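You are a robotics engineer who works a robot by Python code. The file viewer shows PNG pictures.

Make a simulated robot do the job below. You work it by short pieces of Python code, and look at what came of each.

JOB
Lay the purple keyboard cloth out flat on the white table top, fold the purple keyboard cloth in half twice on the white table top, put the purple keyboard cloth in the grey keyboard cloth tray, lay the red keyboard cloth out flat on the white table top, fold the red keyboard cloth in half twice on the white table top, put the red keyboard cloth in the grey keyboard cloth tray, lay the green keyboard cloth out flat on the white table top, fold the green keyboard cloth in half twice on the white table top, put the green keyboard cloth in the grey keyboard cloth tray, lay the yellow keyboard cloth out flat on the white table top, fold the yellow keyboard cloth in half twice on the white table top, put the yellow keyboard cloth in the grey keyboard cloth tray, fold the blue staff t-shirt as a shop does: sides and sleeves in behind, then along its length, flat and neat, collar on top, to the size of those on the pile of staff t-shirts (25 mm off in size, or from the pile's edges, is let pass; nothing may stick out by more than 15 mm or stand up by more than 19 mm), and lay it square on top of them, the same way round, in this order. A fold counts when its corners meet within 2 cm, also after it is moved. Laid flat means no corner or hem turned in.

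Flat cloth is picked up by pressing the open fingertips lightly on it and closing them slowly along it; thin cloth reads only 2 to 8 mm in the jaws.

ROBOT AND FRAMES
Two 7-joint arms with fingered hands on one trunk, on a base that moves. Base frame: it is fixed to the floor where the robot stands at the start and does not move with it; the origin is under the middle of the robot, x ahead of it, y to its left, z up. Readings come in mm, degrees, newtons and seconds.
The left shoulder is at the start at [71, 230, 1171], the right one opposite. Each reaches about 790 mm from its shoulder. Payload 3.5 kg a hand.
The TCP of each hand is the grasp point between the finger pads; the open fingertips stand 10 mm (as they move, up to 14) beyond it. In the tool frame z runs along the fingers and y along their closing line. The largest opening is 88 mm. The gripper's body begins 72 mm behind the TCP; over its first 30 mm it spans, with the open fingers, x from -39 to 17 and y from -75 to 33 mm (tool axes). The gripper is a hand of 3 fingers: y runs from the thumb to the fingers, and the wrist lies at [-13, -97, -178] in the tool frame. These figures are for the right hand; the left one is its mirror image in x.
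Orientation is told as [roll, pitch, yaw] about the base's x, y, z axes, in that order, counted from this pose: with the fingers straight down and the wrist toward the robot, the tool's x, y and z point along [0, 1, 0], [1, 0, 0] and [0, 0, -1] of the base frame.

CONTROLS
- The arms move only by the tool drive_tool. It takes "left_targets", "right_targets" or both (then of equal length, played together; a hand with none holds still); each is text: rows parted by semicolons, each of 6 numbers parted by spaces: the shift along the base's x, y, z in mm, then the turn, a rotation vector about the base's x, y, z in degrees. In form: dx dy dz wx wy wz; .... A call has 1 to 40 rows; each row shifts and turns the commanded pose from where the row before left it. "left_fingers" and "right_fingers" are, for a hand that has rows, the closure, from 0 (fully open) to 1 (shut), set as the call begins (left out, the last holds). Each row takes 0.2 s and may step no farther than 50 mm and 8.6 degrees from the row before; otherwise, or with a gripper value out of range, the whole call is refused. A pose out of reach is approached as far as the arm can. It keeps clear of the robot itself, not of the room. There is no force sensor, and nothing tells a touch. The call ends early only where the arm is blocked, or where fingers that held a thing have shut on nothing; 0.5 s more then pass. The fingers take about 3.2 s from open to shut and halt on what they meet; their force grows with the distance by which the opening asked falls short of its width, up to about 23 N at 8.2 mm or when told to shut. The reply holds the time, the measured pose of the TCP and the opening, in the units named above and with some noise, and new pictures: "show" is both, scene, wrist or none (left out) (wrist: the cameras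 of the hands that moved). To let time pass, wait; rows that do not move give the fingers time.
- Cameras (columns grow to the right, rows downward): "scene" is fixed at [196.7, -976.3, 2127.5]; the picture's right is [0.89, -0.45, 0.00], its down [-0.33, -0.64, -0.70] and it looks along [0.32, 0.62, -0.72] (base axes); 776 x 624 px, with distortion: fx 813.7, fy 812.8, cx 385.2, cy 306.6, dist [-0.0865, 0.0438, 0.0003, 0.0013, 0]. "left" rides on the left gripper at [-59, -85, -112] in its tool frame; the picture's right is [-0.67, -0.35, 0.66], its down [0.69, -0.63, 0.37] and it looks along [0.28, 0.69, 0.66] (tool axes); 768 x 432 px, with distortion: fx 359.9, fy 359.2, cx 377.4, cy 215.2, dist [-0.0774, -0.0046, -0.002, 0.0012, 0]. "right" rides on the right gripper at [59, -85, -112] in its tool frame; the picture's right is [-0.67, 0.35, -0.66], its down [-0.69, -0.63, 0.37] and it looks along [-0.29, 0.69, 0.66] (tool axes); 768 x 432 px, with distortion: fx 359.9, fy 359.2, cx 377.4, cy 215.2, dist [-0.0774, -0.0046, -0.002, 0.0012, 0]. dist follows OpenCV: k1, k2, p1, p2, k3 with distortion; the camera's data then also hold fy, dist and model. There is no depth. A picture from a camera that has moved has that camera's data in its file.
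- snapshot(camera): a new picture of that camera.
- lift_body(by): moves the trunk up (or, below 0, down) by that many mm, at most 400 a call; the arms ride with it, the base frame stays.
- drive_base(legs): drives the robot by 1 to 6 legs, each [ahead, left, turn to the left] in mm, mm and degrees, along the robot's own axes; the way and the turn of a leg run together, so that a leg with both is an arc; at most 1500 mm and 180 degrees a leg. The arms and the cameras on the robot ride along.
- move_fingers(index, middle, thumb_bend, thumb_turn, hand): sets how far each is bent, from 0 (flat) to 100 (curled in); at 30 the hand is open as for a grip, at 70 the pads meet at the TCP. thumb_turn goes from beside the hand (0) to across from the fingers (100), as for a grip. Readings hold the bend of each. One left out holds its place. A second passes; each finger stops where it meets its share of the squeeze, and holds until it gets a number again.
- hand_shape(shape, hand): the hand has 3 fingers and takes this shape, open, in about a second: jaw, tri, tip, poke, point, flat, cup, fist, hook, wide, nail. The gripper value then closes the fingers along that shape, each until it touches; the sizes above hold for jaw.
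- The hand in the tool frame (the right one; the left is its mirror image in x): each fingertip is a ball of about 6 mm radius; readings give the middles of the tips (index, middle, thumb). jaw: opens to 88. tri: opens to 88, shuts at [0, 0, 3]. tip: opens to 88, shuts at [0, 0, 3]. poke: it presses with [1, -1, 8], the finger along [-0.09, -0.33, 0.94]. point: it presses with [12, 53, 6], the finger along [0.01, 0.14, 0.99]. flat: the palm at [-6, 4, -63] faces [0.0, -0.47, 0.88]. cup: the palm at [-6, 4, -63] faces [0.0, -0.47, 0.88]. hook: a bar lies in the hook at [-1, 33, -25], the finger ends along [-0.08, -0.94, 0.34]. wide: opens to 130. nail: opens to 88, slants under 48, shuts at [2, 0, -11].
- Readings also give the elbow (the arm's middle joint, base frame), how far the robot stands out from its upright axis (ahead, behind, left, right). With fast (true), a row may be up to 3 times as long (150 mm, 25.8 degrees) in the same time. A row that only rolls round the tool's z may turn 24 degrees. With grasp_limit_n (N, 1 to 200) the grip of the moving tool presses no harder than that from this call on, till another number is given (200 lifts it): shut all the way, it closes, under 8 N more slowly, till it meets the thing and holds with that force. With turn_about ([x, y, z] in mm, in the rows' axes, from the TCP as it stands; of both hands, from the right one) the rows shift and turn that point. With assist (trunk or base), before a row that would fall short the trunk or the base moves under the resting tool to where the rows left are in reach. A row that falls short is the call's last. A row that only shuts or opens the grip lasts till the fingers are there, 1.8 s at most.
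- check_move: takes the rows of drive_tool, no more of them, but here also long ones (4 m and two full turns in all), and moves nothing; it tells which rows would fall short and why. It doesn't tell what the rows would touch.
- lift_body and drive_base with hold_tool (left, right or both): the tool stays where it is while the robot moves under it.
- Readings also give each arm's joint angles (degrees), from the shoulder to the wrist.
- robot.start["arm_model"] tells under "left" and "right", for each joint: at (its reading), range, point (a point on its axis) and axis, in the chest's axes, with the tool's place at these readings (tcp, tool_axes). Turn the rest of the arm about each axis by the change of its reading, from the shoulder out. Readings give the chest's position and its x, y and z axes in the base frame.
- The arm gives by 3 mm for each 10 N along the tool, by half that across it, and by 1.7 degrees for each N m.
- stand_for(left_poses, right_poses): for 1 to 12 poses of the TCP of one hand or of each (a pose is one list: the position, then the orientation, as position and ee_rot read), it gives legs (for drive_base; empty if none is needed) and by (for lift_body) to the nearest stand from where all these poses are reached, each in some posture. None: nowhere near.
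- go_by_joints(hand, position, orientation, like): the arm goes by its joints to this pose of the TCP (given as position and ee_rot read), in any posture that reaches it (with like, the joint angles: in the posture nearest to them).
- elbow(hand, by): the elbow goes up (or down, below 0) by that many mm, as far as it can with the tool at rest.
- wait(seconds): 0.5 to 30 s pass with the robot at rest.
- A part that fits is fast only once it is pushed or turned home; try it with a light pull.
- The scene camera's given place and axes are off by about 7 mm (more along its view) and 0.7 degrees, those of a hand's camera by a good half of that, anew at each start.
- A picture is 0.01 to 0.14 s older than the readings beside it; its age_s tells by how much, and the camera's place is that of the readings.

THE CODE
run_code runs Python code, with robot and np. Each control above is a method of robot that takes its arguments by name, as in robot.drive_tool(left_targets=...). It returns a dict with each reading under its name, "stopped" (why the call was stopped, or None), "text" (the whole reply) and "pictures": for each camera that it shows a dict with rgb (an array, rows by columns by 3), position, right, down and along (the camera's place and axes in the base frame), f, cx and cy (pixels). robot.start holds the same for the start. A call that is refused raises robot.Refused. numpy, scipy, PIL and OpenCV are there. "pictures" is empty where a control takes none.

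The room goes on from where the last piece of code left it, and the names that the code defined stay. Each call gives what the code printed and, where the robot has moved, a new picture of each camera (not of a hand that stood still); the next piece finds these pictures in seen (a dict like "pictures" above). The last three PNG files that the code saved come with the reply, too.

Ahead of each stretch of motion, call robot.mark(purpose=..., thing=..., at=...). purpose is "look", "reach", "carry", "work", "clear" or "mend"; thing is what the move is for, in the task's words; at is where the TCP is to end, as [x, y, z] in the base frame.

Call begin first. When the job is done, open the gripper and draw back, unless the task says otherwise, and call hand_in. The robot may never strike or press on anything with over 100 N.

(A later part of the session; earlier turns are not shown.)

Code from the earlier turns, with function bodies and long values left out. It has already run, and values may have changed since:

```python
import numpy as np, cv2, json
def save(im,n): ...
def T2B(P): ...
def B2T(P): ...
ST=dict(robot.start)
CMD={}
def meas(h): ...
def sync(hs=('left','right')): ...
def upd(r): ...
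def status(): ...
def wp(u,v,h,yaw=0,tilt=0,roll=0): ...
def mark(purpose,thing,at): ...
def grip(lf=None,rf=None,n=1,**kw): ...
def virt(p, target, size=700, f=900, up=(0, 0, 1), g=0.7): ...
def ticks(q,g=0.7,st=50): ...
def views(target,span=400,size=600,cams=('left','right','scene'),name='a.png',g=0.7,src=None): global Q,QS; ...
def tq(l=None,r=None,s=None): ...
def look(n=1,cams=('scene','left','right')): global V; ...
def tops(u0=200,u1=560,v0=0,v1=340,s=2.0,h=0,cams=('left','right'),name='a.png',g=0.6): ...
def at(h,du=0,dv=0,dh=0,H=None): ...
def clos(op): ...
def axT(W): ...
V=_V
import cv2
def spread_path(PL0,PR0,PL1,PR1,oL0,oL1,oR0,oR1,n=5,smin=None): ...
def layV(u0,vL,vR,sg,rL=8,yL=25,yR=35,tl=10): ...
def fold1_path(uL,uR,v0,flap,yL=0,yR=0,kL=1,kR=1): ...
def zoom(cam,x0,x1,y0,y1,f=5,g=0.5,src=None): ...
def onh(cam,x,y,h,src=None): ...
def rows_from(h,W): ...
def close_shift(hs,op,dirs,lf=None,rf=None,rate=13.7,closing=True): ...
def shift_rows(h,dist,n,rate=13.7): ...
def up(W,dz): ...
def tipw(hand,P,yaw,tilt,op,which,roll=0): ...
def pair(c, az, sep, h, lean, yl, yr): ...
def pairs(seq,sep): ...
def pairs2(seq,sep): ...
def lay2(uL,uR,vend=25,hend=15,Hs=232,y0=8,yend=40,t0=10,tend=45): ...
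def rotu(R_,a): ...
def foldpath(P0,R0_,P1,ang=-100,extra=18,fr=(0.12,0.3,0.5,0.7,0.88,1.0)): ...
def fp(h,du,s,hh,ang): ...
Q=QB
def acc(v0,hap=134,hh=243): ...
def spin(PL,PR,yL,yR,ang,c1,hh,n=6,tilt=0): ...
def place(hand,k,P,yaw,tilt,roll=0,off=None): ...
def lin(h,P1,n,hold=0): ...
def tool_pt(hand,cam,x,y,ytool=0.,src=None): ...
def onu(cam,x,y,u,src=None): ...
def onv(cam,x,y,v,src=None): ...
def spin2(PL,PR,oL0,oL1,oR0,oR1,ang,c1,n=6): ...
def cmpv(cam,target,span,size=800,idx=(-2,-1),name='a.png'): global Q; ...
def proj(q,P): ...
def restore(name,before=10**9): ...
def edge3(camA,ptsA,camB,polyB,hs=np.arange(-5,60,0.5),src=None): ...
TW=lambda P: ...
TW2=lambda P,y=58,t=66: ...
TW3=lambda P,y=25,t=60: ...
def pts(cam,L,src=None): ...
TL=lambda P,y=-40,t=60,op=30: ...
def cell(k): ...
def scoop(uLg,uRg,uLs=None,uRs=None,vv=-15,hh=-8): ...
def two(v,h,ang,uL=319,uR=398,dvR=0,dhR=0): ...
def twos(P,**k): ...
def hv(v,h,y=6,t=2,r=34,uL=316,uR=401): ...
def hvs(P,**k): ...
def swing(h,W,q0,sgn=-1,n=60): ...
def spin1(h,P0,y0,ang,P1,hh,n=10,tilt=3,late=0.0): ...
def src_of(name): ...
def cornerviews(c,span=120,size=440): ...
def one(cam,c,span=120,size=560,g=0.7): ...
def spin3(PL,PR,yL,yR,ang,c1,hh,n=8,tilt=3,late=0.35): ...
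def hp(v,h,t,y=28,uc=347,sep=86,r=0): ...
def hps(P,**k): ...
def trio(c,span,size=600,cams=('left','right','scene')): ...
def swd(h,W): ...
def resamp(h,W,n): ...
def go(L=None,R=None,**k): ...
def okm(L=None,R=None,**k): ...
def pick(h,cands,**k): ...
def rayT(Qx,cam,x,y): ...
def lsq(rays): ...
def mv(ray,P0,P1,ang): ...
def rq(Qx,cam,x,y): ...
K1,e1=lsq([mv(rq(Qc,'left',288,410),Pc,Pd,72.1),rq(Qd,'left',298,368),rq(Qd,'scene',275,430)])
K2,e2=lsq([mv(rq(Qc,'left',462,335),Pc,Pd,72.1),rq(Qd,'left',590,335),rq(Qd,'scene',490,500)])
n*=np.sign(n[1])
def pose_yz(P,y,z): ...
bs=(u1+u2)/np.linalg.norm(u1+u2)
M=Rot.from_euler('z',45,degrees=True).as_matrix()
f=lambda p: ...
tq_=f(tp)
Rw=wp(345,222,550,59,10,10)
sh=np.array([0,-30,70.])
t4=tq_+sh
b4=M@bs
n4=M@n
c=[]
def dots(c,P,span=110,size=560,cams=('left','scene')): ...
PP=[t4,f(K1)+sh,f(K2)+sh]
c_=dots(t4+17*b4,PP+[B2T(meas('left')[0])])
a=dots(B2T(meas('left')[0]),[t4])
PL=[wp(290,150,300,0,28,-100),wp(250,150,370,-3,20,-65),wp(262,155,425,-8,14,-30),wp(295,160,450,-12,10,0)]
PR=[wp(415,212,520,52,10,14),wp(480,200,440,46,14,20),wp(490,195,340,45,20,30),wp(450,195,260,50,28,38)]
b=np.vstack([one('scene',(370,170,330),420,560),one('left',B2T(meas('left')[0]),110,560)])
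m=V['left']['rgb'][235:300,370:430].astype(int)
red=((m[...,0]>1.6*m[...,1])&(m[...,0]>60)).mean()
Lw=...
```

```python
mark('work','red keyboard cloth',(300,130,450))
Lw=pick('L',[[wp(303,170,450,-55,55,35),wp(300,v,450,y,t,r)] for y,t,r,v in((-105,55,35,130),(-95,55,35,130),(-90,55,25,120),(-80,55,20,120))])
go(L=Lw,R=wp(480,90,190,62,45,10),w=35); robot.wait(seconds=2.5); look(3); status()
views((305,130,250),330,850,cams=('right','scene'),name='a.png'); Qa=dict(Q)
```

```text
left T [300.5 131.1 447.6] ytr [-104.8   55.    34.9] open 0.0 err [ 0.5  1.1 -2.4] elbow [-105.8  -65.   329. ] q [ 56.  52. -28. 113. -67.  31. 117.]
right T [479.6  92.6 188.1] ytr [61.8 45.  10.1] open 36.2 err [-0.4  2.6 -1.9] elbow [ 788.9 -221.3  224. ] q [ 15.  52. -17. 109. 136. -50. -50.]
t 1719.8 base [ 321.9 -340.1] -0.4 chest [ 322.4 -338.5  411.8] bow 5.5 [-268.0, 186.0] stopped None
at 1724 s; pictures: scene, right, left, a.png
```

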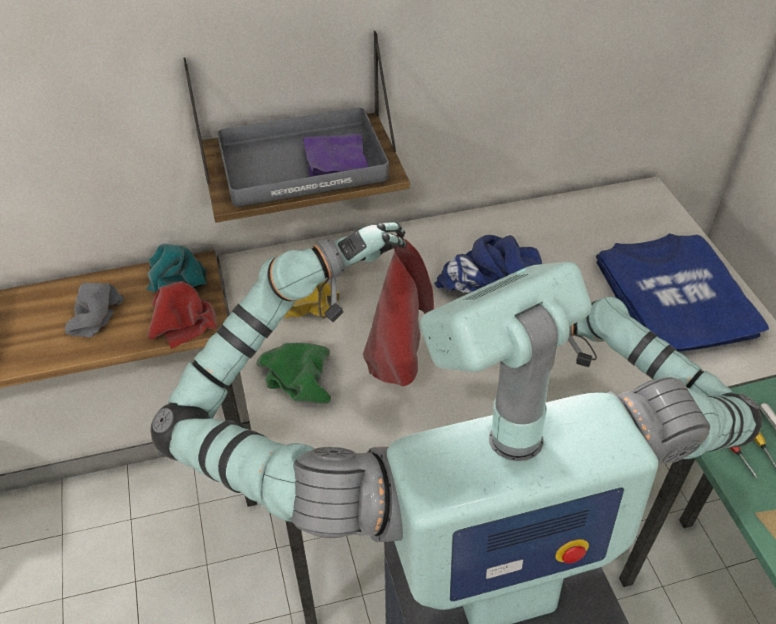

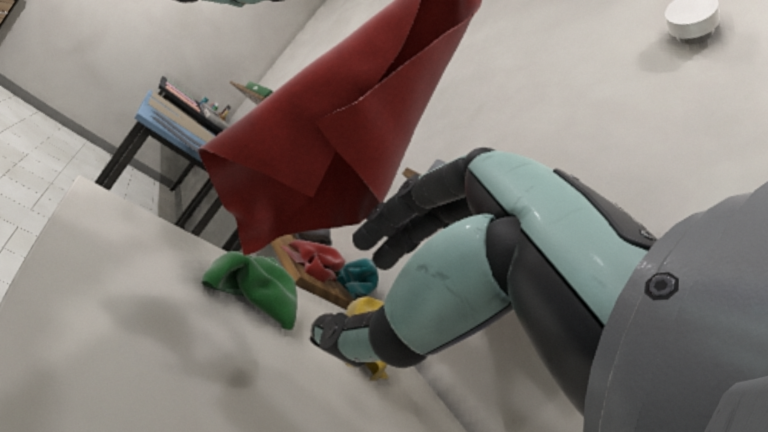

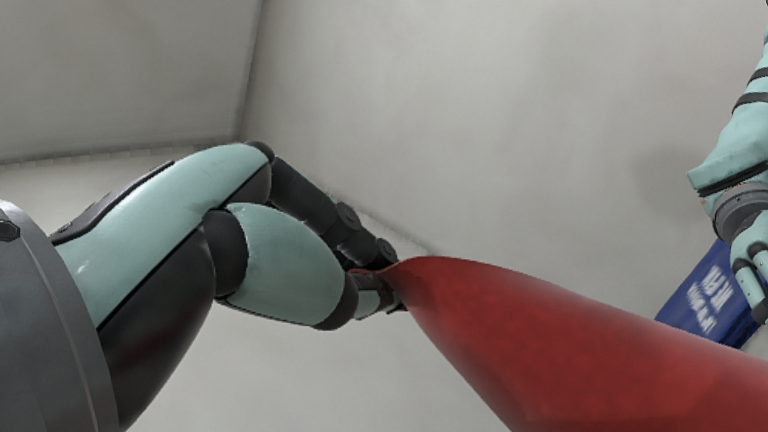

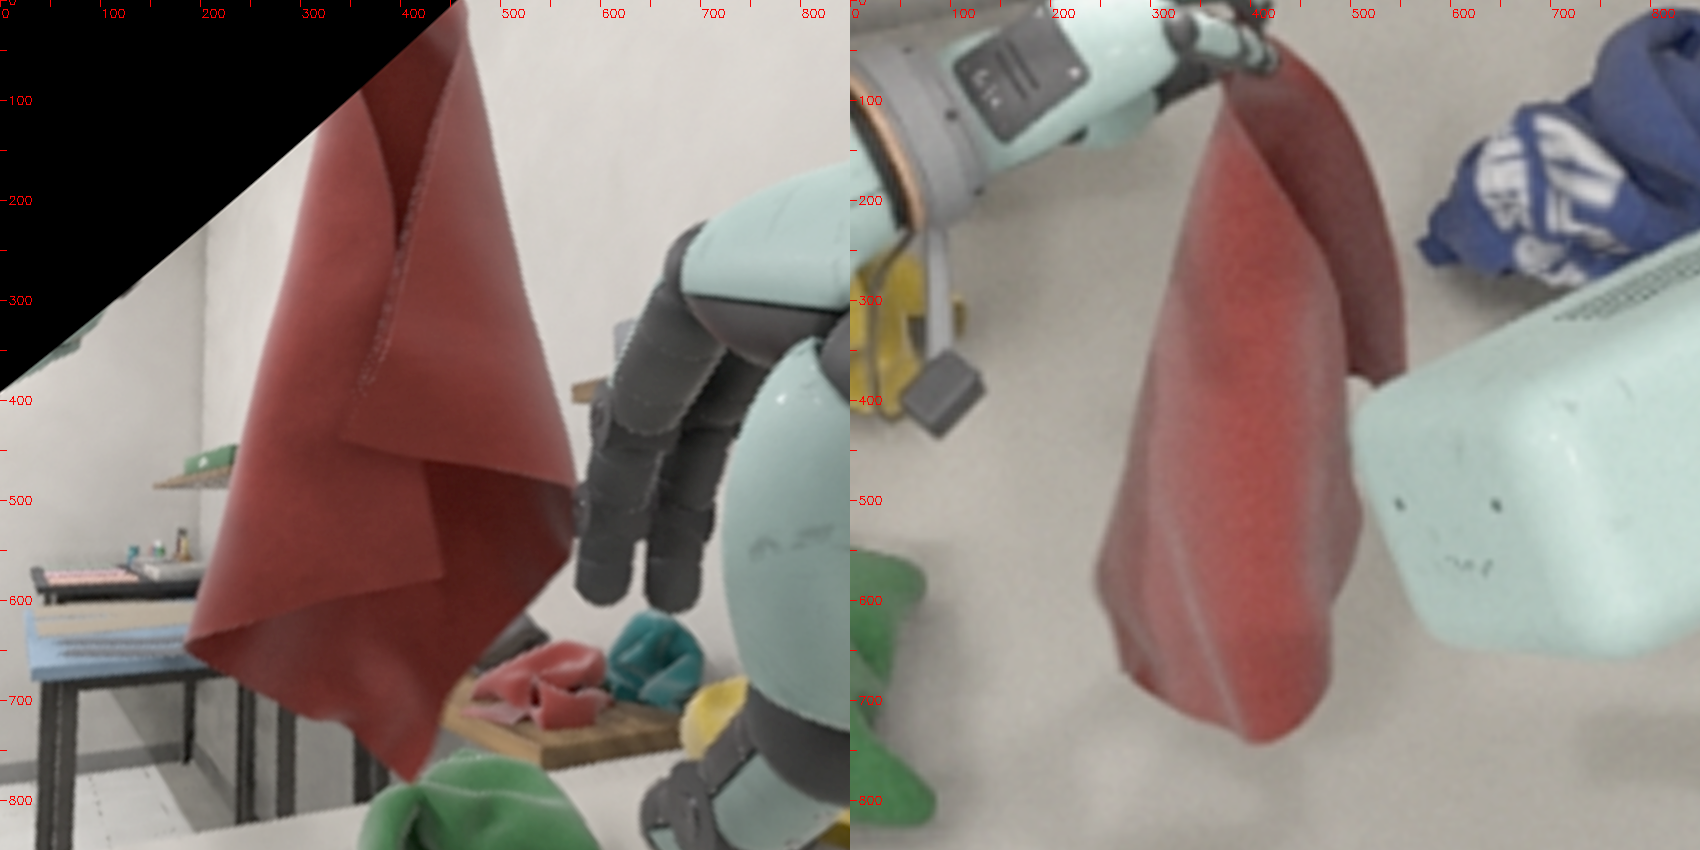

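```python
Pa=B2T(meas('left')[0]); ya=-104.8
mark('reach','red keyboard cloth',(350,80,200))
Lw=pick('L',[[wp(295,105,450,(y-105)/2,55,35),wp(290,v,450,y,55,35)] for y,v in((-162,80),(-162,50),(-150,70),(-140,80))])
yb=[-162,-162,-150,-140]
v_=B2T(Lw[-1][0])[1]
Rw=pick('R',[[wp(465,v_,190,40,25,45),wp(435,v_+5,190,y,0,r)] for y,r in((15,85),(15,75),(5,70))])
go(L=Lw,R=Rw,w=35,lf=None,rf=clos(32)); robot.wait(seconds=2.5); look(3); status()
views((330,v_,215),230,850,cams=('right','scene'),name='a.png'); Qb=dict(Q); Pb=B2T(meas('left')[0])
```

```text
left T [290.2  81.5 447. ] ytr [-161.6   55.3   34.8] open 0.0 err [ 0.2  1.5 -3. ] elbow [ -4.1   0.2 351. ] q [ 72.  34. -33.  73. -56. 111.  59.]
right T [434.9  87.7 188. ] ytr [15.2  0.1 85.1] open 32.5 err [-0.1  2.7 -2. ] elbow [ 774.3 -210.1  212. ] q [ 18.  49. -28. 105. 142. -40.  13.]
t 1727.3 base [ 321.9 -340.1] -0.4 chest [ 322.6 -338.   411.8] bow 5.5 [-268.0, 186.0] stopped None
at 1731 s; pictures: scene, right, left, a.png
```

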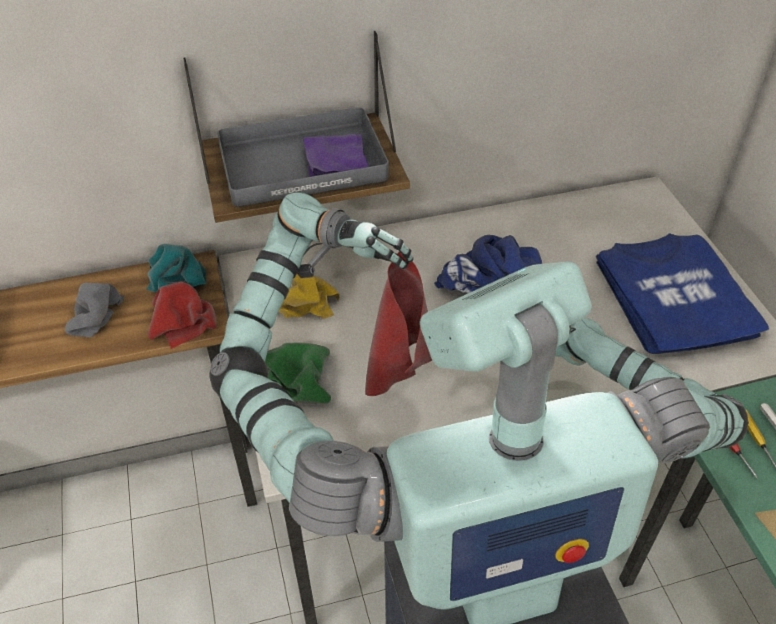

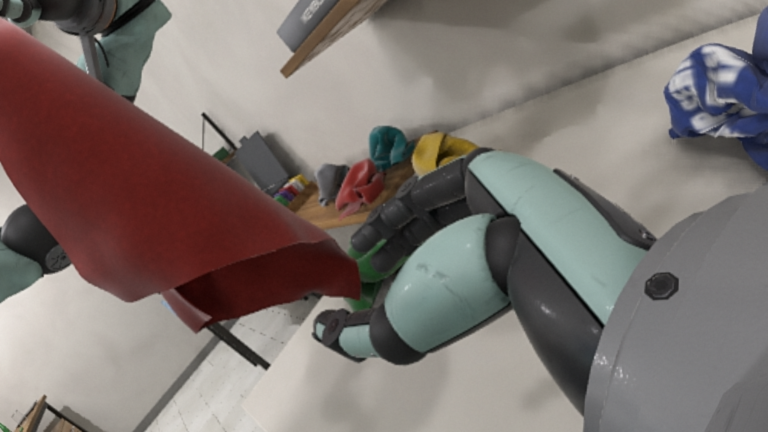

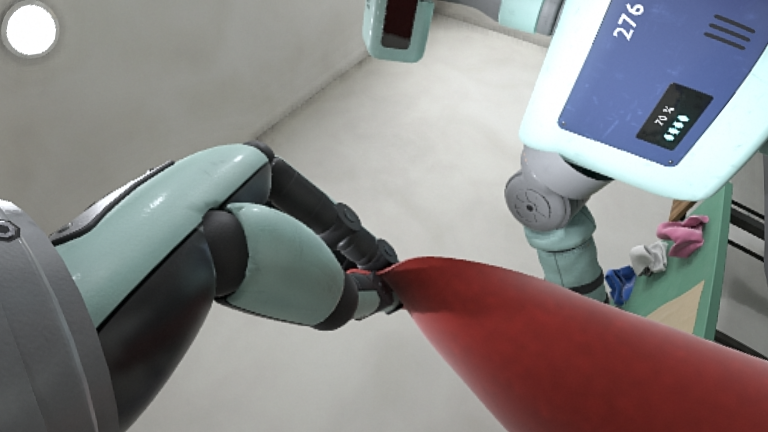

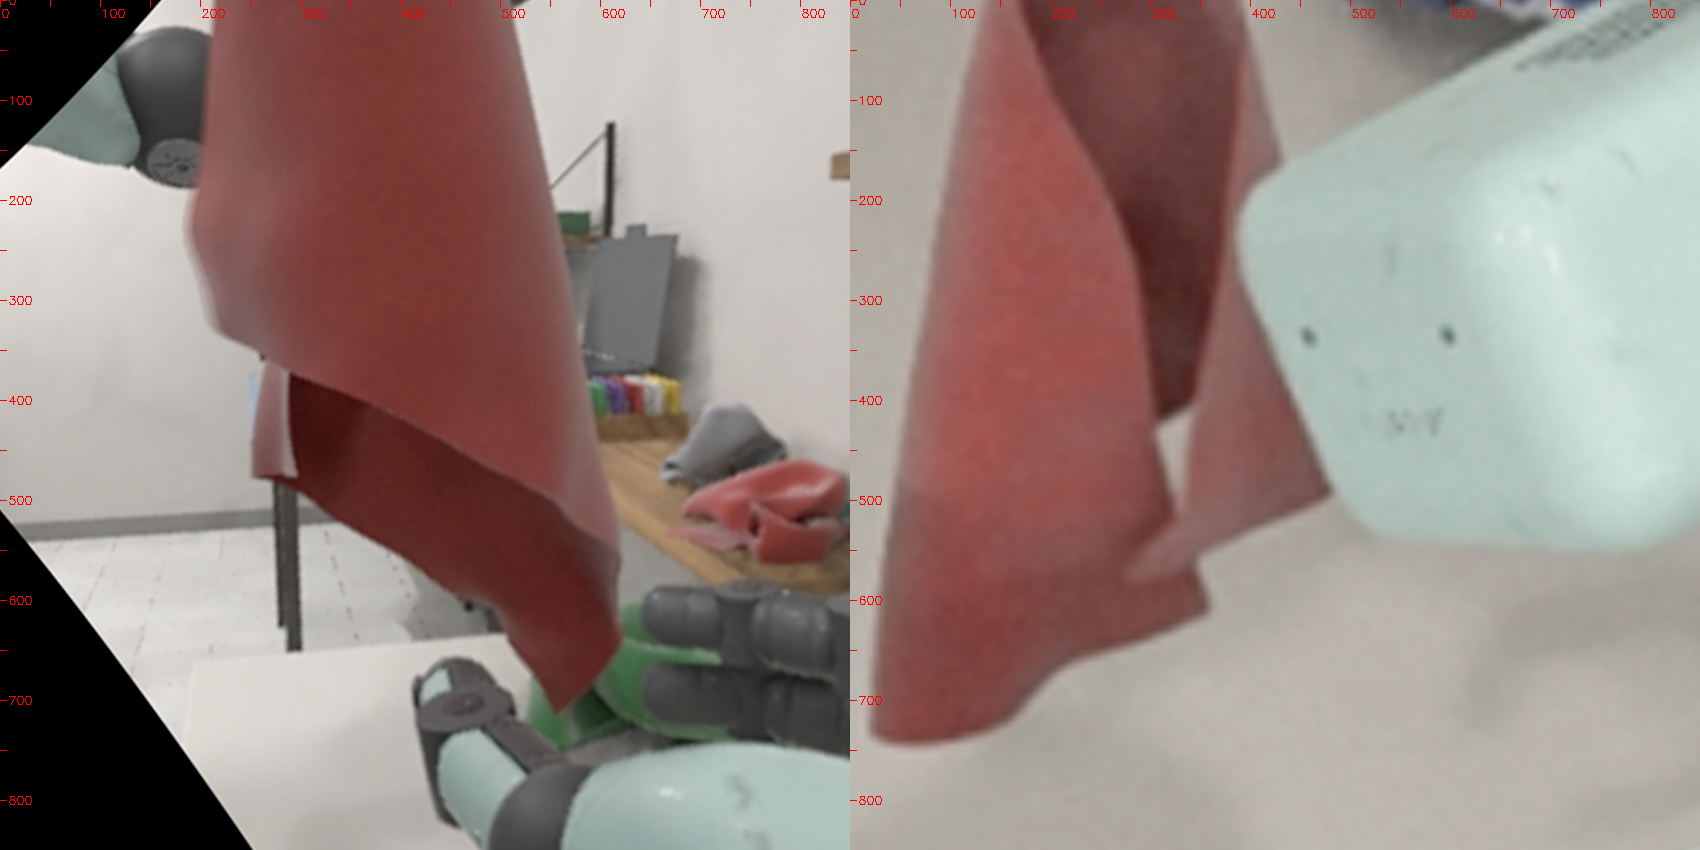

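```python
dy=-161.6-ya
cn,e=lsq([mv(rq(Qa,'right',443,575),Pa,Pb,dy),rq(Qb,'right',297,476),rq(Qb,'scene',360,608)]); print('corner',cn.round(1),e,np.linalg.norm(cn-Pb))
k2,e=lsq([mv(rq(Qa,'right',305,608),Pa,Pb,dy),rq(Qb,'scene',212,665)]); print('hem',k2.round(1),e)
k1,e=lsq([mv(rq(Qa,'right',430,480),Pa,Pb,dy),rq(Qb,'right',289,385)]); print('up',k1.round(1),e)
sc,e=lsq([mv(rq(Qa,'right',340,440),Pa,Pb,dy),rq(Qb,'scene',275,580)]); print('short corner',sc.round(1),e,np.linalg.norm(sc-Pb))
u1=(k1-cn)/np.linalg.norm(k1-cn); u2=(k2-cn)/np.linalg.norm(k2-cn); n=np.cross(u1,u2); n/=np.linalg.norm(n); n*=np.sign(n[1]); print(u1.round(2),u2.round(2),n.round(2),np.degrees(np.arccos(u1@u2)))
bs=(u1+u2)/np.linalg.norm(u1+u2); gp=cn+18*bs
y=n*0.7+np.array([0,1,0])*0.3; z=np.array([-0.96,0,0.26]); z=z-y*(z@y)/(y@y); z/=np.linalg.norm(z); off=np.array([0,-2.5,2]); g4=gp+off-2*z
if abs(np.degrees(np.arccos(u1@u2))-90)<30 and n[1]>0.75:
    Rw=pick('R',[[pose_yz(g4-30*bs-55*zz,y,zz),pose_yz(g4-30*bs-10*zz,y,zz),pose_yz(g4,y,zz)] for zz in(z,np.array([-1,0,0.1]))])
    go(R=Rw[:2],v=90); look(1); a=dots(gp,[cn,k1,k2],cams=('right','scene'))
    go(R=Rw[2],v=40,hold=2); look(1); b=dots(gp,[cn,k1,k2,B2T(meas('right')[0])],cams=('right','scene'))
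    save(np.hstack([a,b]),'a.png'); status()
```

```text
corner [300.1  45.2 194. ] [1.7, 2.3, 3.1] 255.79904740928833
hem [255.5  43.6 183.5] [1.5, 1.5]
up [297.6  45.3 224.8] [2.0, 2.0]
short corner [269.7  24.1 238.9] [0.5, 0.5] 216.799249996804
[-0.1  0.   1. ] [-1.  -0.  -0.2] [-0.  1. -0.] 98.6835792133277
left T [289.4  81.4 447.1] ytr [-161.6   55.3   34.8] open 0.0 err [-0.6  1.4 -2.9] elbow [ -4.1   0.2 351. ] q [ 72.  34. -33.  73. -56. 112.  59.]
right T [286.5  45.6 204.2] ytr [  1.5  -0.1 105.3] open 32.5 err [-0.9  3.2 -1.9] elbow [ 652.6 -258.   123. ] q [  9.  21. -38. 112. 125. -10.  -0.]
t 1735.3 base [ 321.9 -340.1] -0.4 chest [ 321.8 -338.3  411.8] bow 5.5 [-268.0, 186.0] stopped None
at 1736 s; pictures: scene, right, a.png
```

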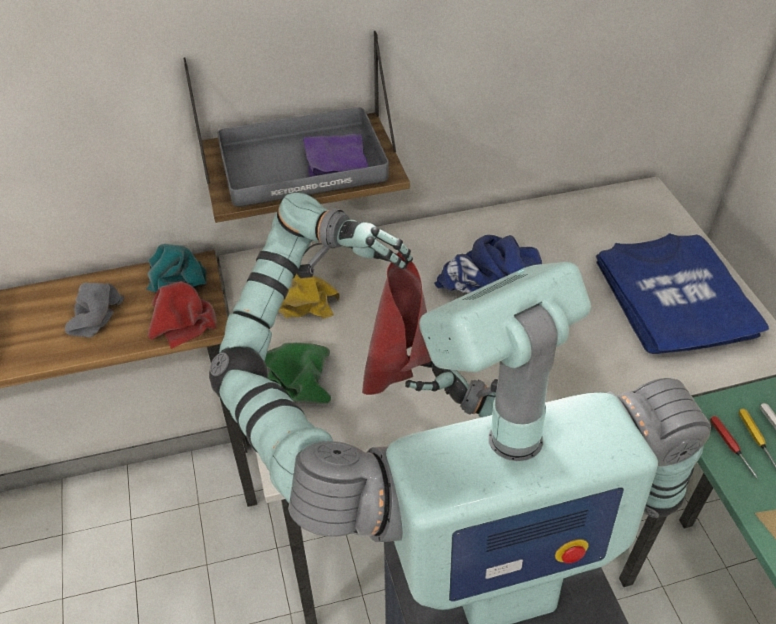

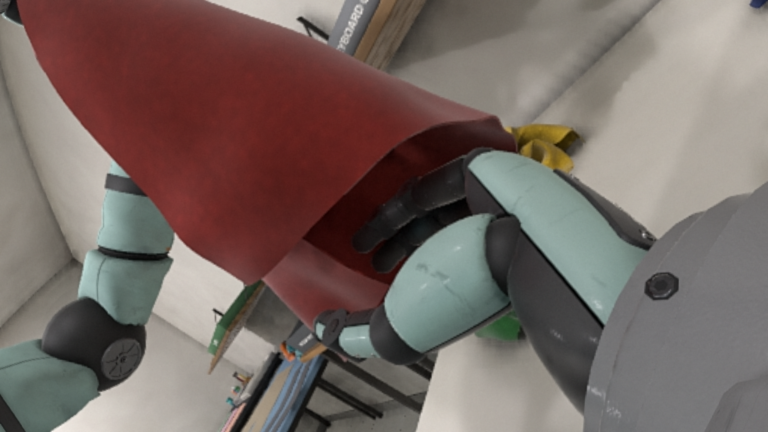

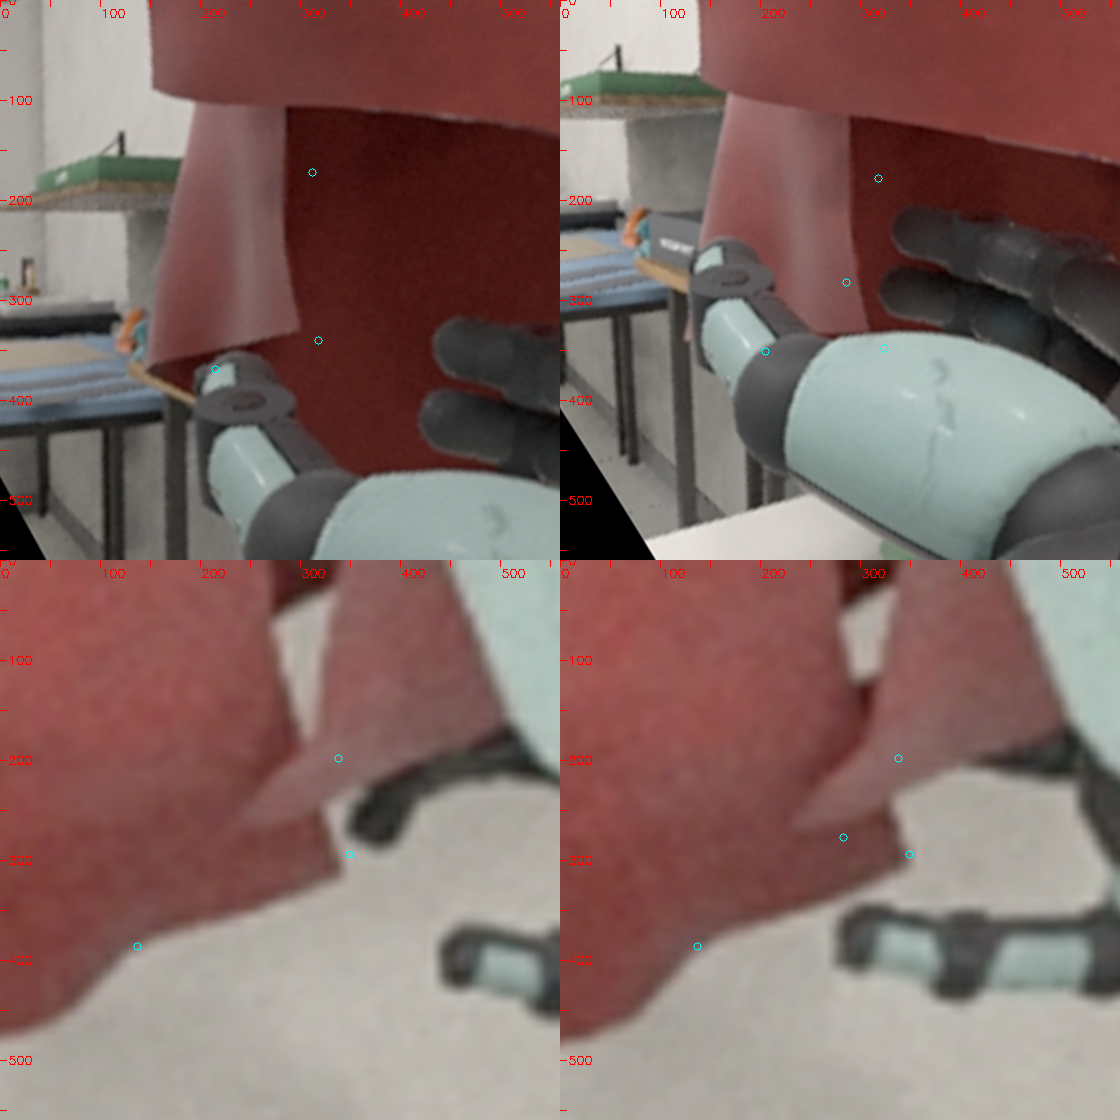

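```python
go(R=at('right',0,-1,3),v=20); grip(rf=1.0); look(1); a=dots(gp,[cn,B2T(meas('right')[0])],cams=('right','scene'))
sync(); PL0=B2T(CMD['left'][0]); PR0=B2T(CMD['right'][0]); print(np.linalg.norm(PL0-PR0))
mark('work','red keyboard cloth',(460,285,290))
L,R=spread_path(PL0,PR0,(222,275,290),(458,275,290),(-161.6,55,35),(-8,10,-14),(1.5,0,105),(8,10,20),n=6,smin=232)
for w in L+R: print(B2T(w[0]).round(0),end=' ')
if go(L=L,R=R,check=True):
    go(L=L,R=R,w=40,v=150); robot.wait(seconds=1.5); look(3); status()
    views((340,275,185),420,600,name='b.png')
save(a,'a.png')
```

```text
242.2502425179383
[268. 115. 432.] [248. 149. 415.] [232. 182. 390.] [222. 213. 360.] [219. 244. 326.] [222. 275. 290.] [326.  81. 210.] [362. 118. 215.] [396. 156. 227.] [423. 195. 245.] [443. 235. 266.] [458. 275. 290.] 20 rows: every row is in reach
left T [222.3 274.3 290. ] ytr [ -8.4  10.1 -14.1] open 0.0 err [ 0.3 -0.7  0. ] elbow [ -5.2 -38.9 590. ] q [ 125.   50. -129.   95.   71.  -20.   98.]
right T [458.3 275.4 290. ] ytr [ 7.7 10.  20.4] open 0.0 err [0.3 0.4 0. ] elbow [643.9 -50.4 608. ] q [ 130.   48. -144.   94.  153.    3.   13.]
t 1745.3 base [ 321.9 -340.1] -0.4 chest [ 322.  -337.4  412. ] bow 5.6 [-268.0, 186.0] stopped None
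at 1748 s; pictures: scene, right, left, b.png, a.png
```

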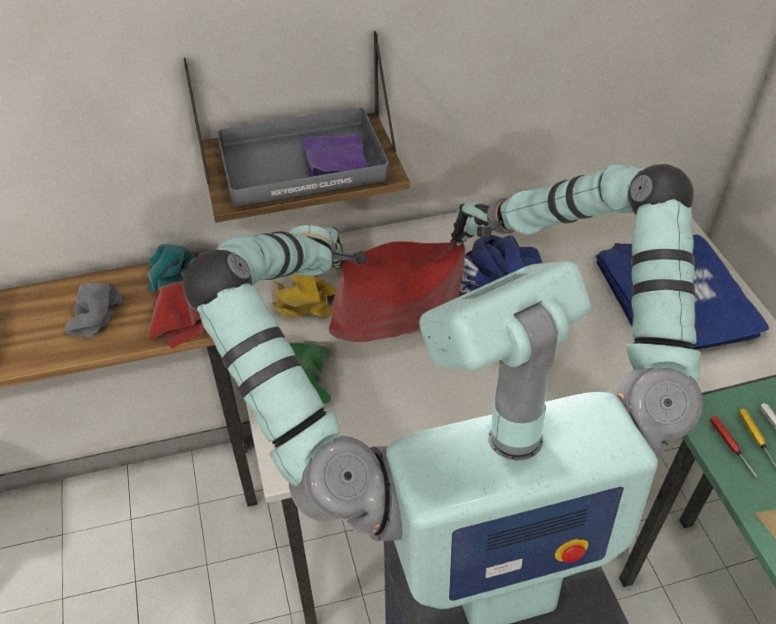

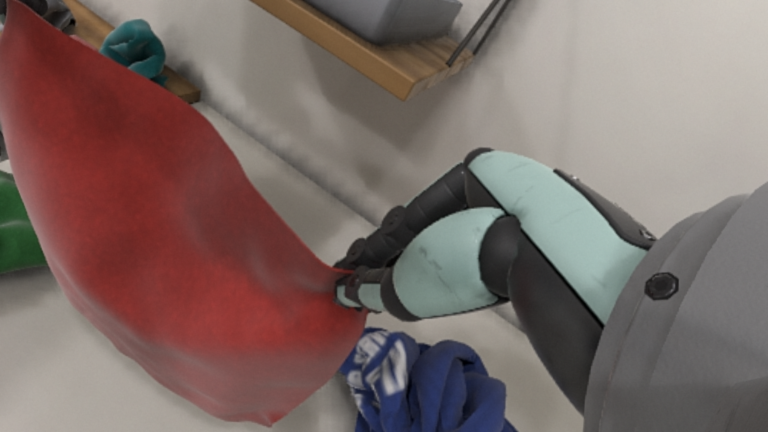

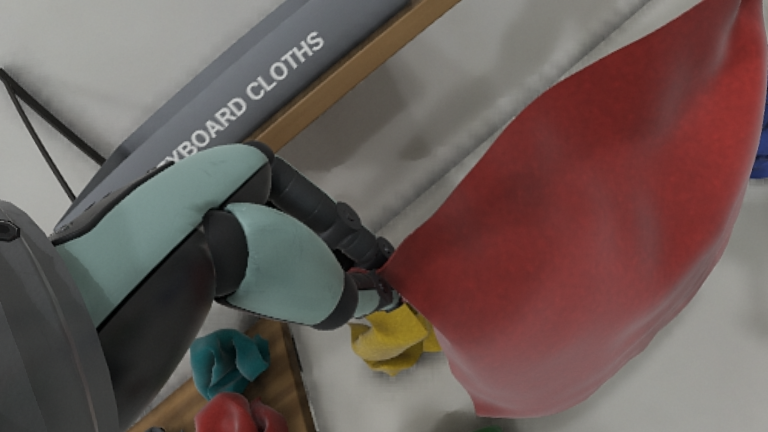

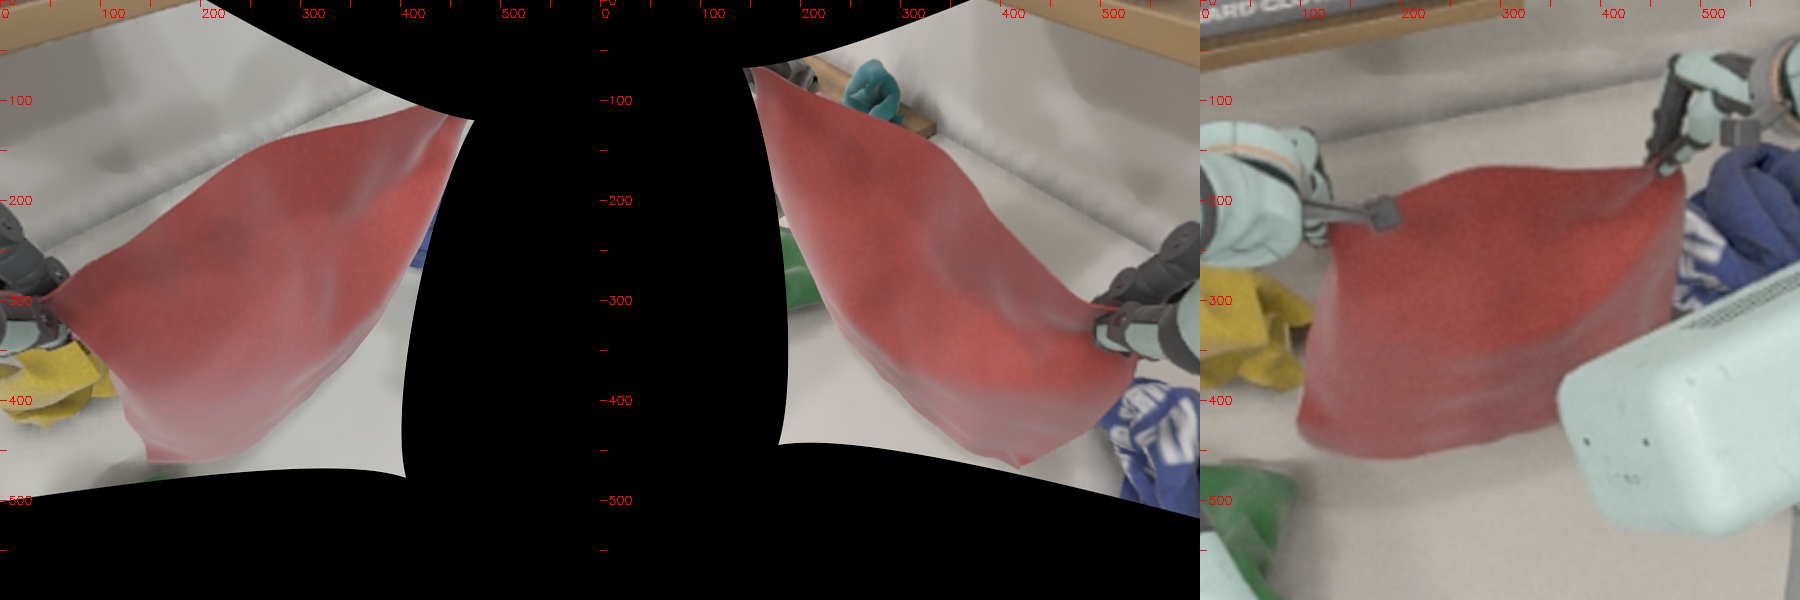

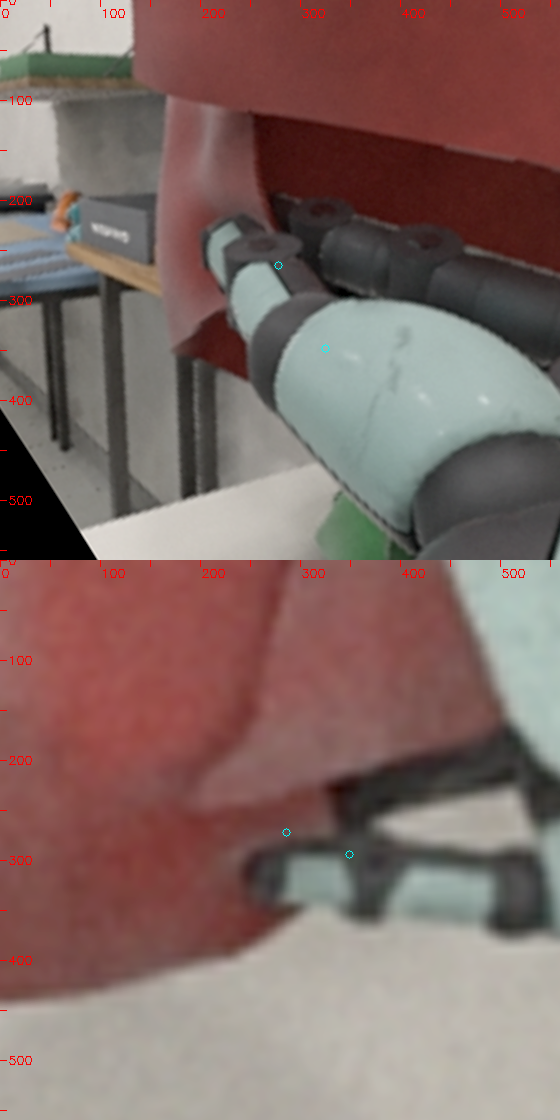

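```python
def elbows(by=-260,hs=('left','right'),lim=420):
    for h in hs:
        if B2T(np.array(ST[h+'_elbow']))[2]>lim:
            try: upd(robot.elbow(hand=h,by=by))
            except Exception as e: print(e)
    sync(); print([ (B2T(np.array(ST[h+'_elbow']))[2].round(), np.round(ST[h+'_joint angles'])) for h in hs])
mark('work','red keyboard cloth',(463,30,15))
go(L=wp(218,285,275,-14,12,-14),R=wp(462,285,275,20,12,20),v=60); status()
elbows()
L,R=lay2(217,463,vend=30,hend=15,Hs=216,y0=14)
if go(L=L,R=R,check=True):
    go(L=L,R=R,v=130); look(3); status()
    tops(170,510,-30,290,1.75,1,cams=['left','right','scene'],name='a.png')
```

```text
left T [218.1 284.6 275.7] ytr [-14.4  12.1 -14. ] open 0.0 err [ 0.1 -0.4  0.7] elbow [-18.2 -30.4 567. ] q [ 120.   52. -126.   92.   70.  -14.   88.]
right T [462.7 285.1 275. ] ytr [19.5 11.9 20.1] open 0.0 err [0.7 0.1 0. ] elbow [706.4 -41.4 536. ] q [ 112.   59. -119.   87.  138.  -12.    9.]
t 1749.1 base [ 321.9 -340.1] -0.4 chest [ 321.9 -337.3  410.9] bow 5.6 [-268.0, 187.0] stopped None
[(np.float64(310.0), array([ 61.,  39., -31.,  91.,  72., -79.,  58.])), (np.float64(272.0), array([ 55.,  32., -12.,  85.,  81., -87.,  39.]))]
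11 rows: every row is in reach
left T [217.9  29.4  15. ] ytr [-39.6  45.   -0.2] open 0.0 err [ 0.9 -0.6 -0. ] elbow [ -80.5 -333.5  156. ] q [ -6.  36. -35. 109.   3.   4.  16.]
right T [463.1  28.4  15.5] ytr [39.9 45.5  0.1] open 0.0 err [ 0.1 -1.6  0.5] elbow [ 767.6 -314.7  188. ] q [ -2.  46. -41. 109.  42.  13. -19.]
t 1757.7 base [ 321.9 -340.1] -0.4 chest [ 322.1 -340.4  412.1] bow 5.4 [-268.0, 187.0] stopped None
at 1758 s; pictures: scene, right, left, a.png
```

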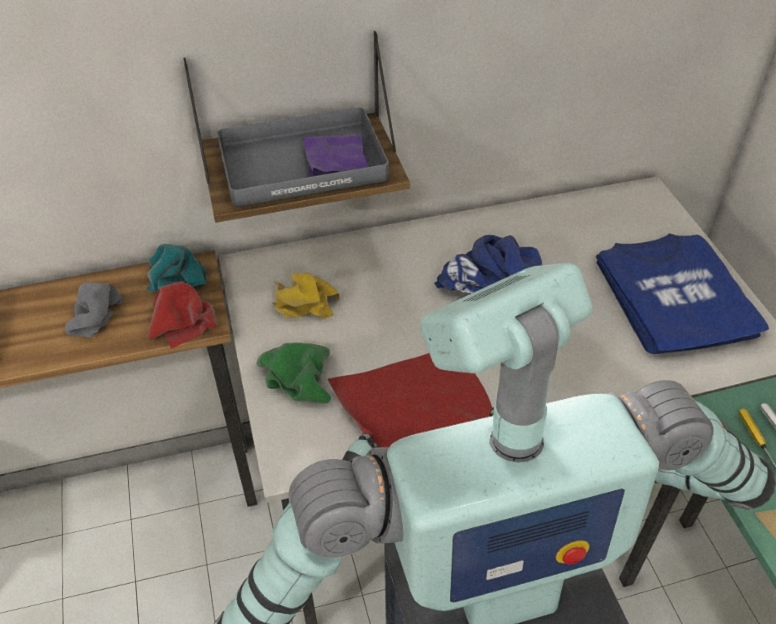

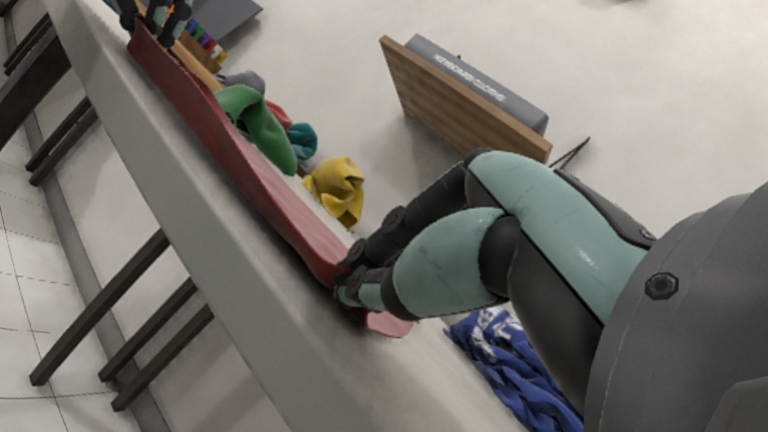

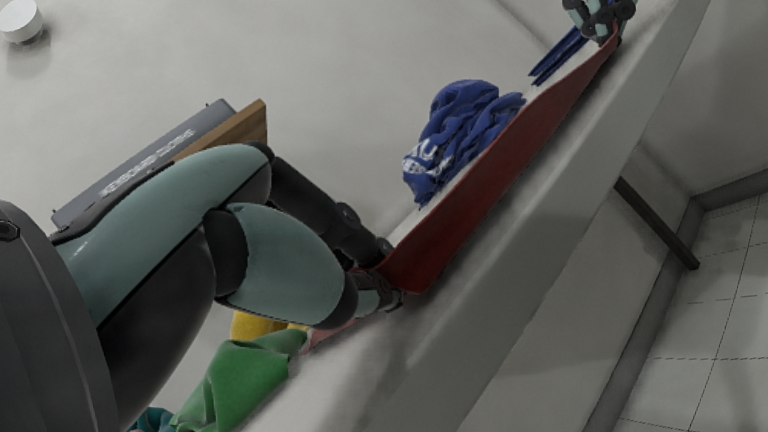

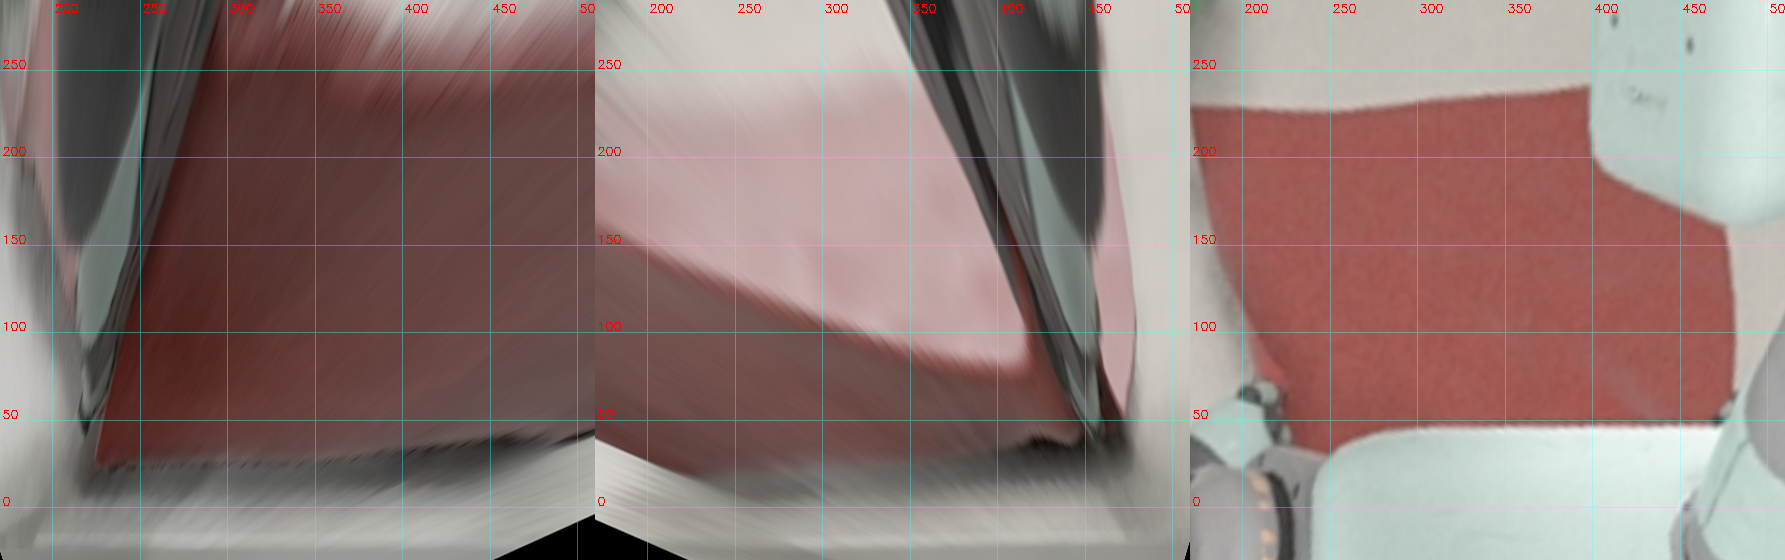

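```python
go(L=at('left',22,-6,-1),R=at('right',22,-8,-1),v=50)
mark('clear','red keyboard cloth',(530,-10,60))
go(L=at('left',0,0,5),R=at('right',0,0,5),lf=clos(16),rf=clos(16),v=20,hold=2)
go(L=[at('left',-14,-16,0),at('left',-30,-30,3),at('left',-42,-34,22)],R=[at('right',14,-16,0),at('right',30,-30,3),at('right',42,-34,22)],v=80)
mark('reach','red keyboard cloth',(470,70,12))
go(L=wp(205,75,110,-35,12,0),R=wp(445,75,110,35,12,0),lf=clos(30),rf=clos(30))
r=robot.drive_base(legs=[[-34,-38,0]]); upd(r); sync(); look(4); status()
tops(170,540,-30,290,1.6,1,cams=['left','right','scene'],name='a.png')
views((360,120,0),380,850,cams=('left','right'),name='b.png')
```

```text
left T [244.9  40.3 111.1] ytr [-35.1  12.    0.2] open 30.8 err [0. 0. 0.] elbow [ -71.1 -222.2  200. ] q [ 22.  45. -35. 129.  48. -74.  47.]
right T [484.9  38.8 110.5] ytr [34.9 12.3  0.1] open 29.1 err [0. 0. 0.] elbow [ 724.6 -270.5  140. ] q [ 12.  27. -20. 128.  53. -85.  29.]
t 1766.7 base [ 361.2 -372.9] -0.4 chest [ 361.3 -375.3  411.1] bow 5.5 [-267.0, 188.0] stopped None
at 1767 s; pictures: scene, right, left, a.png, b.png
```

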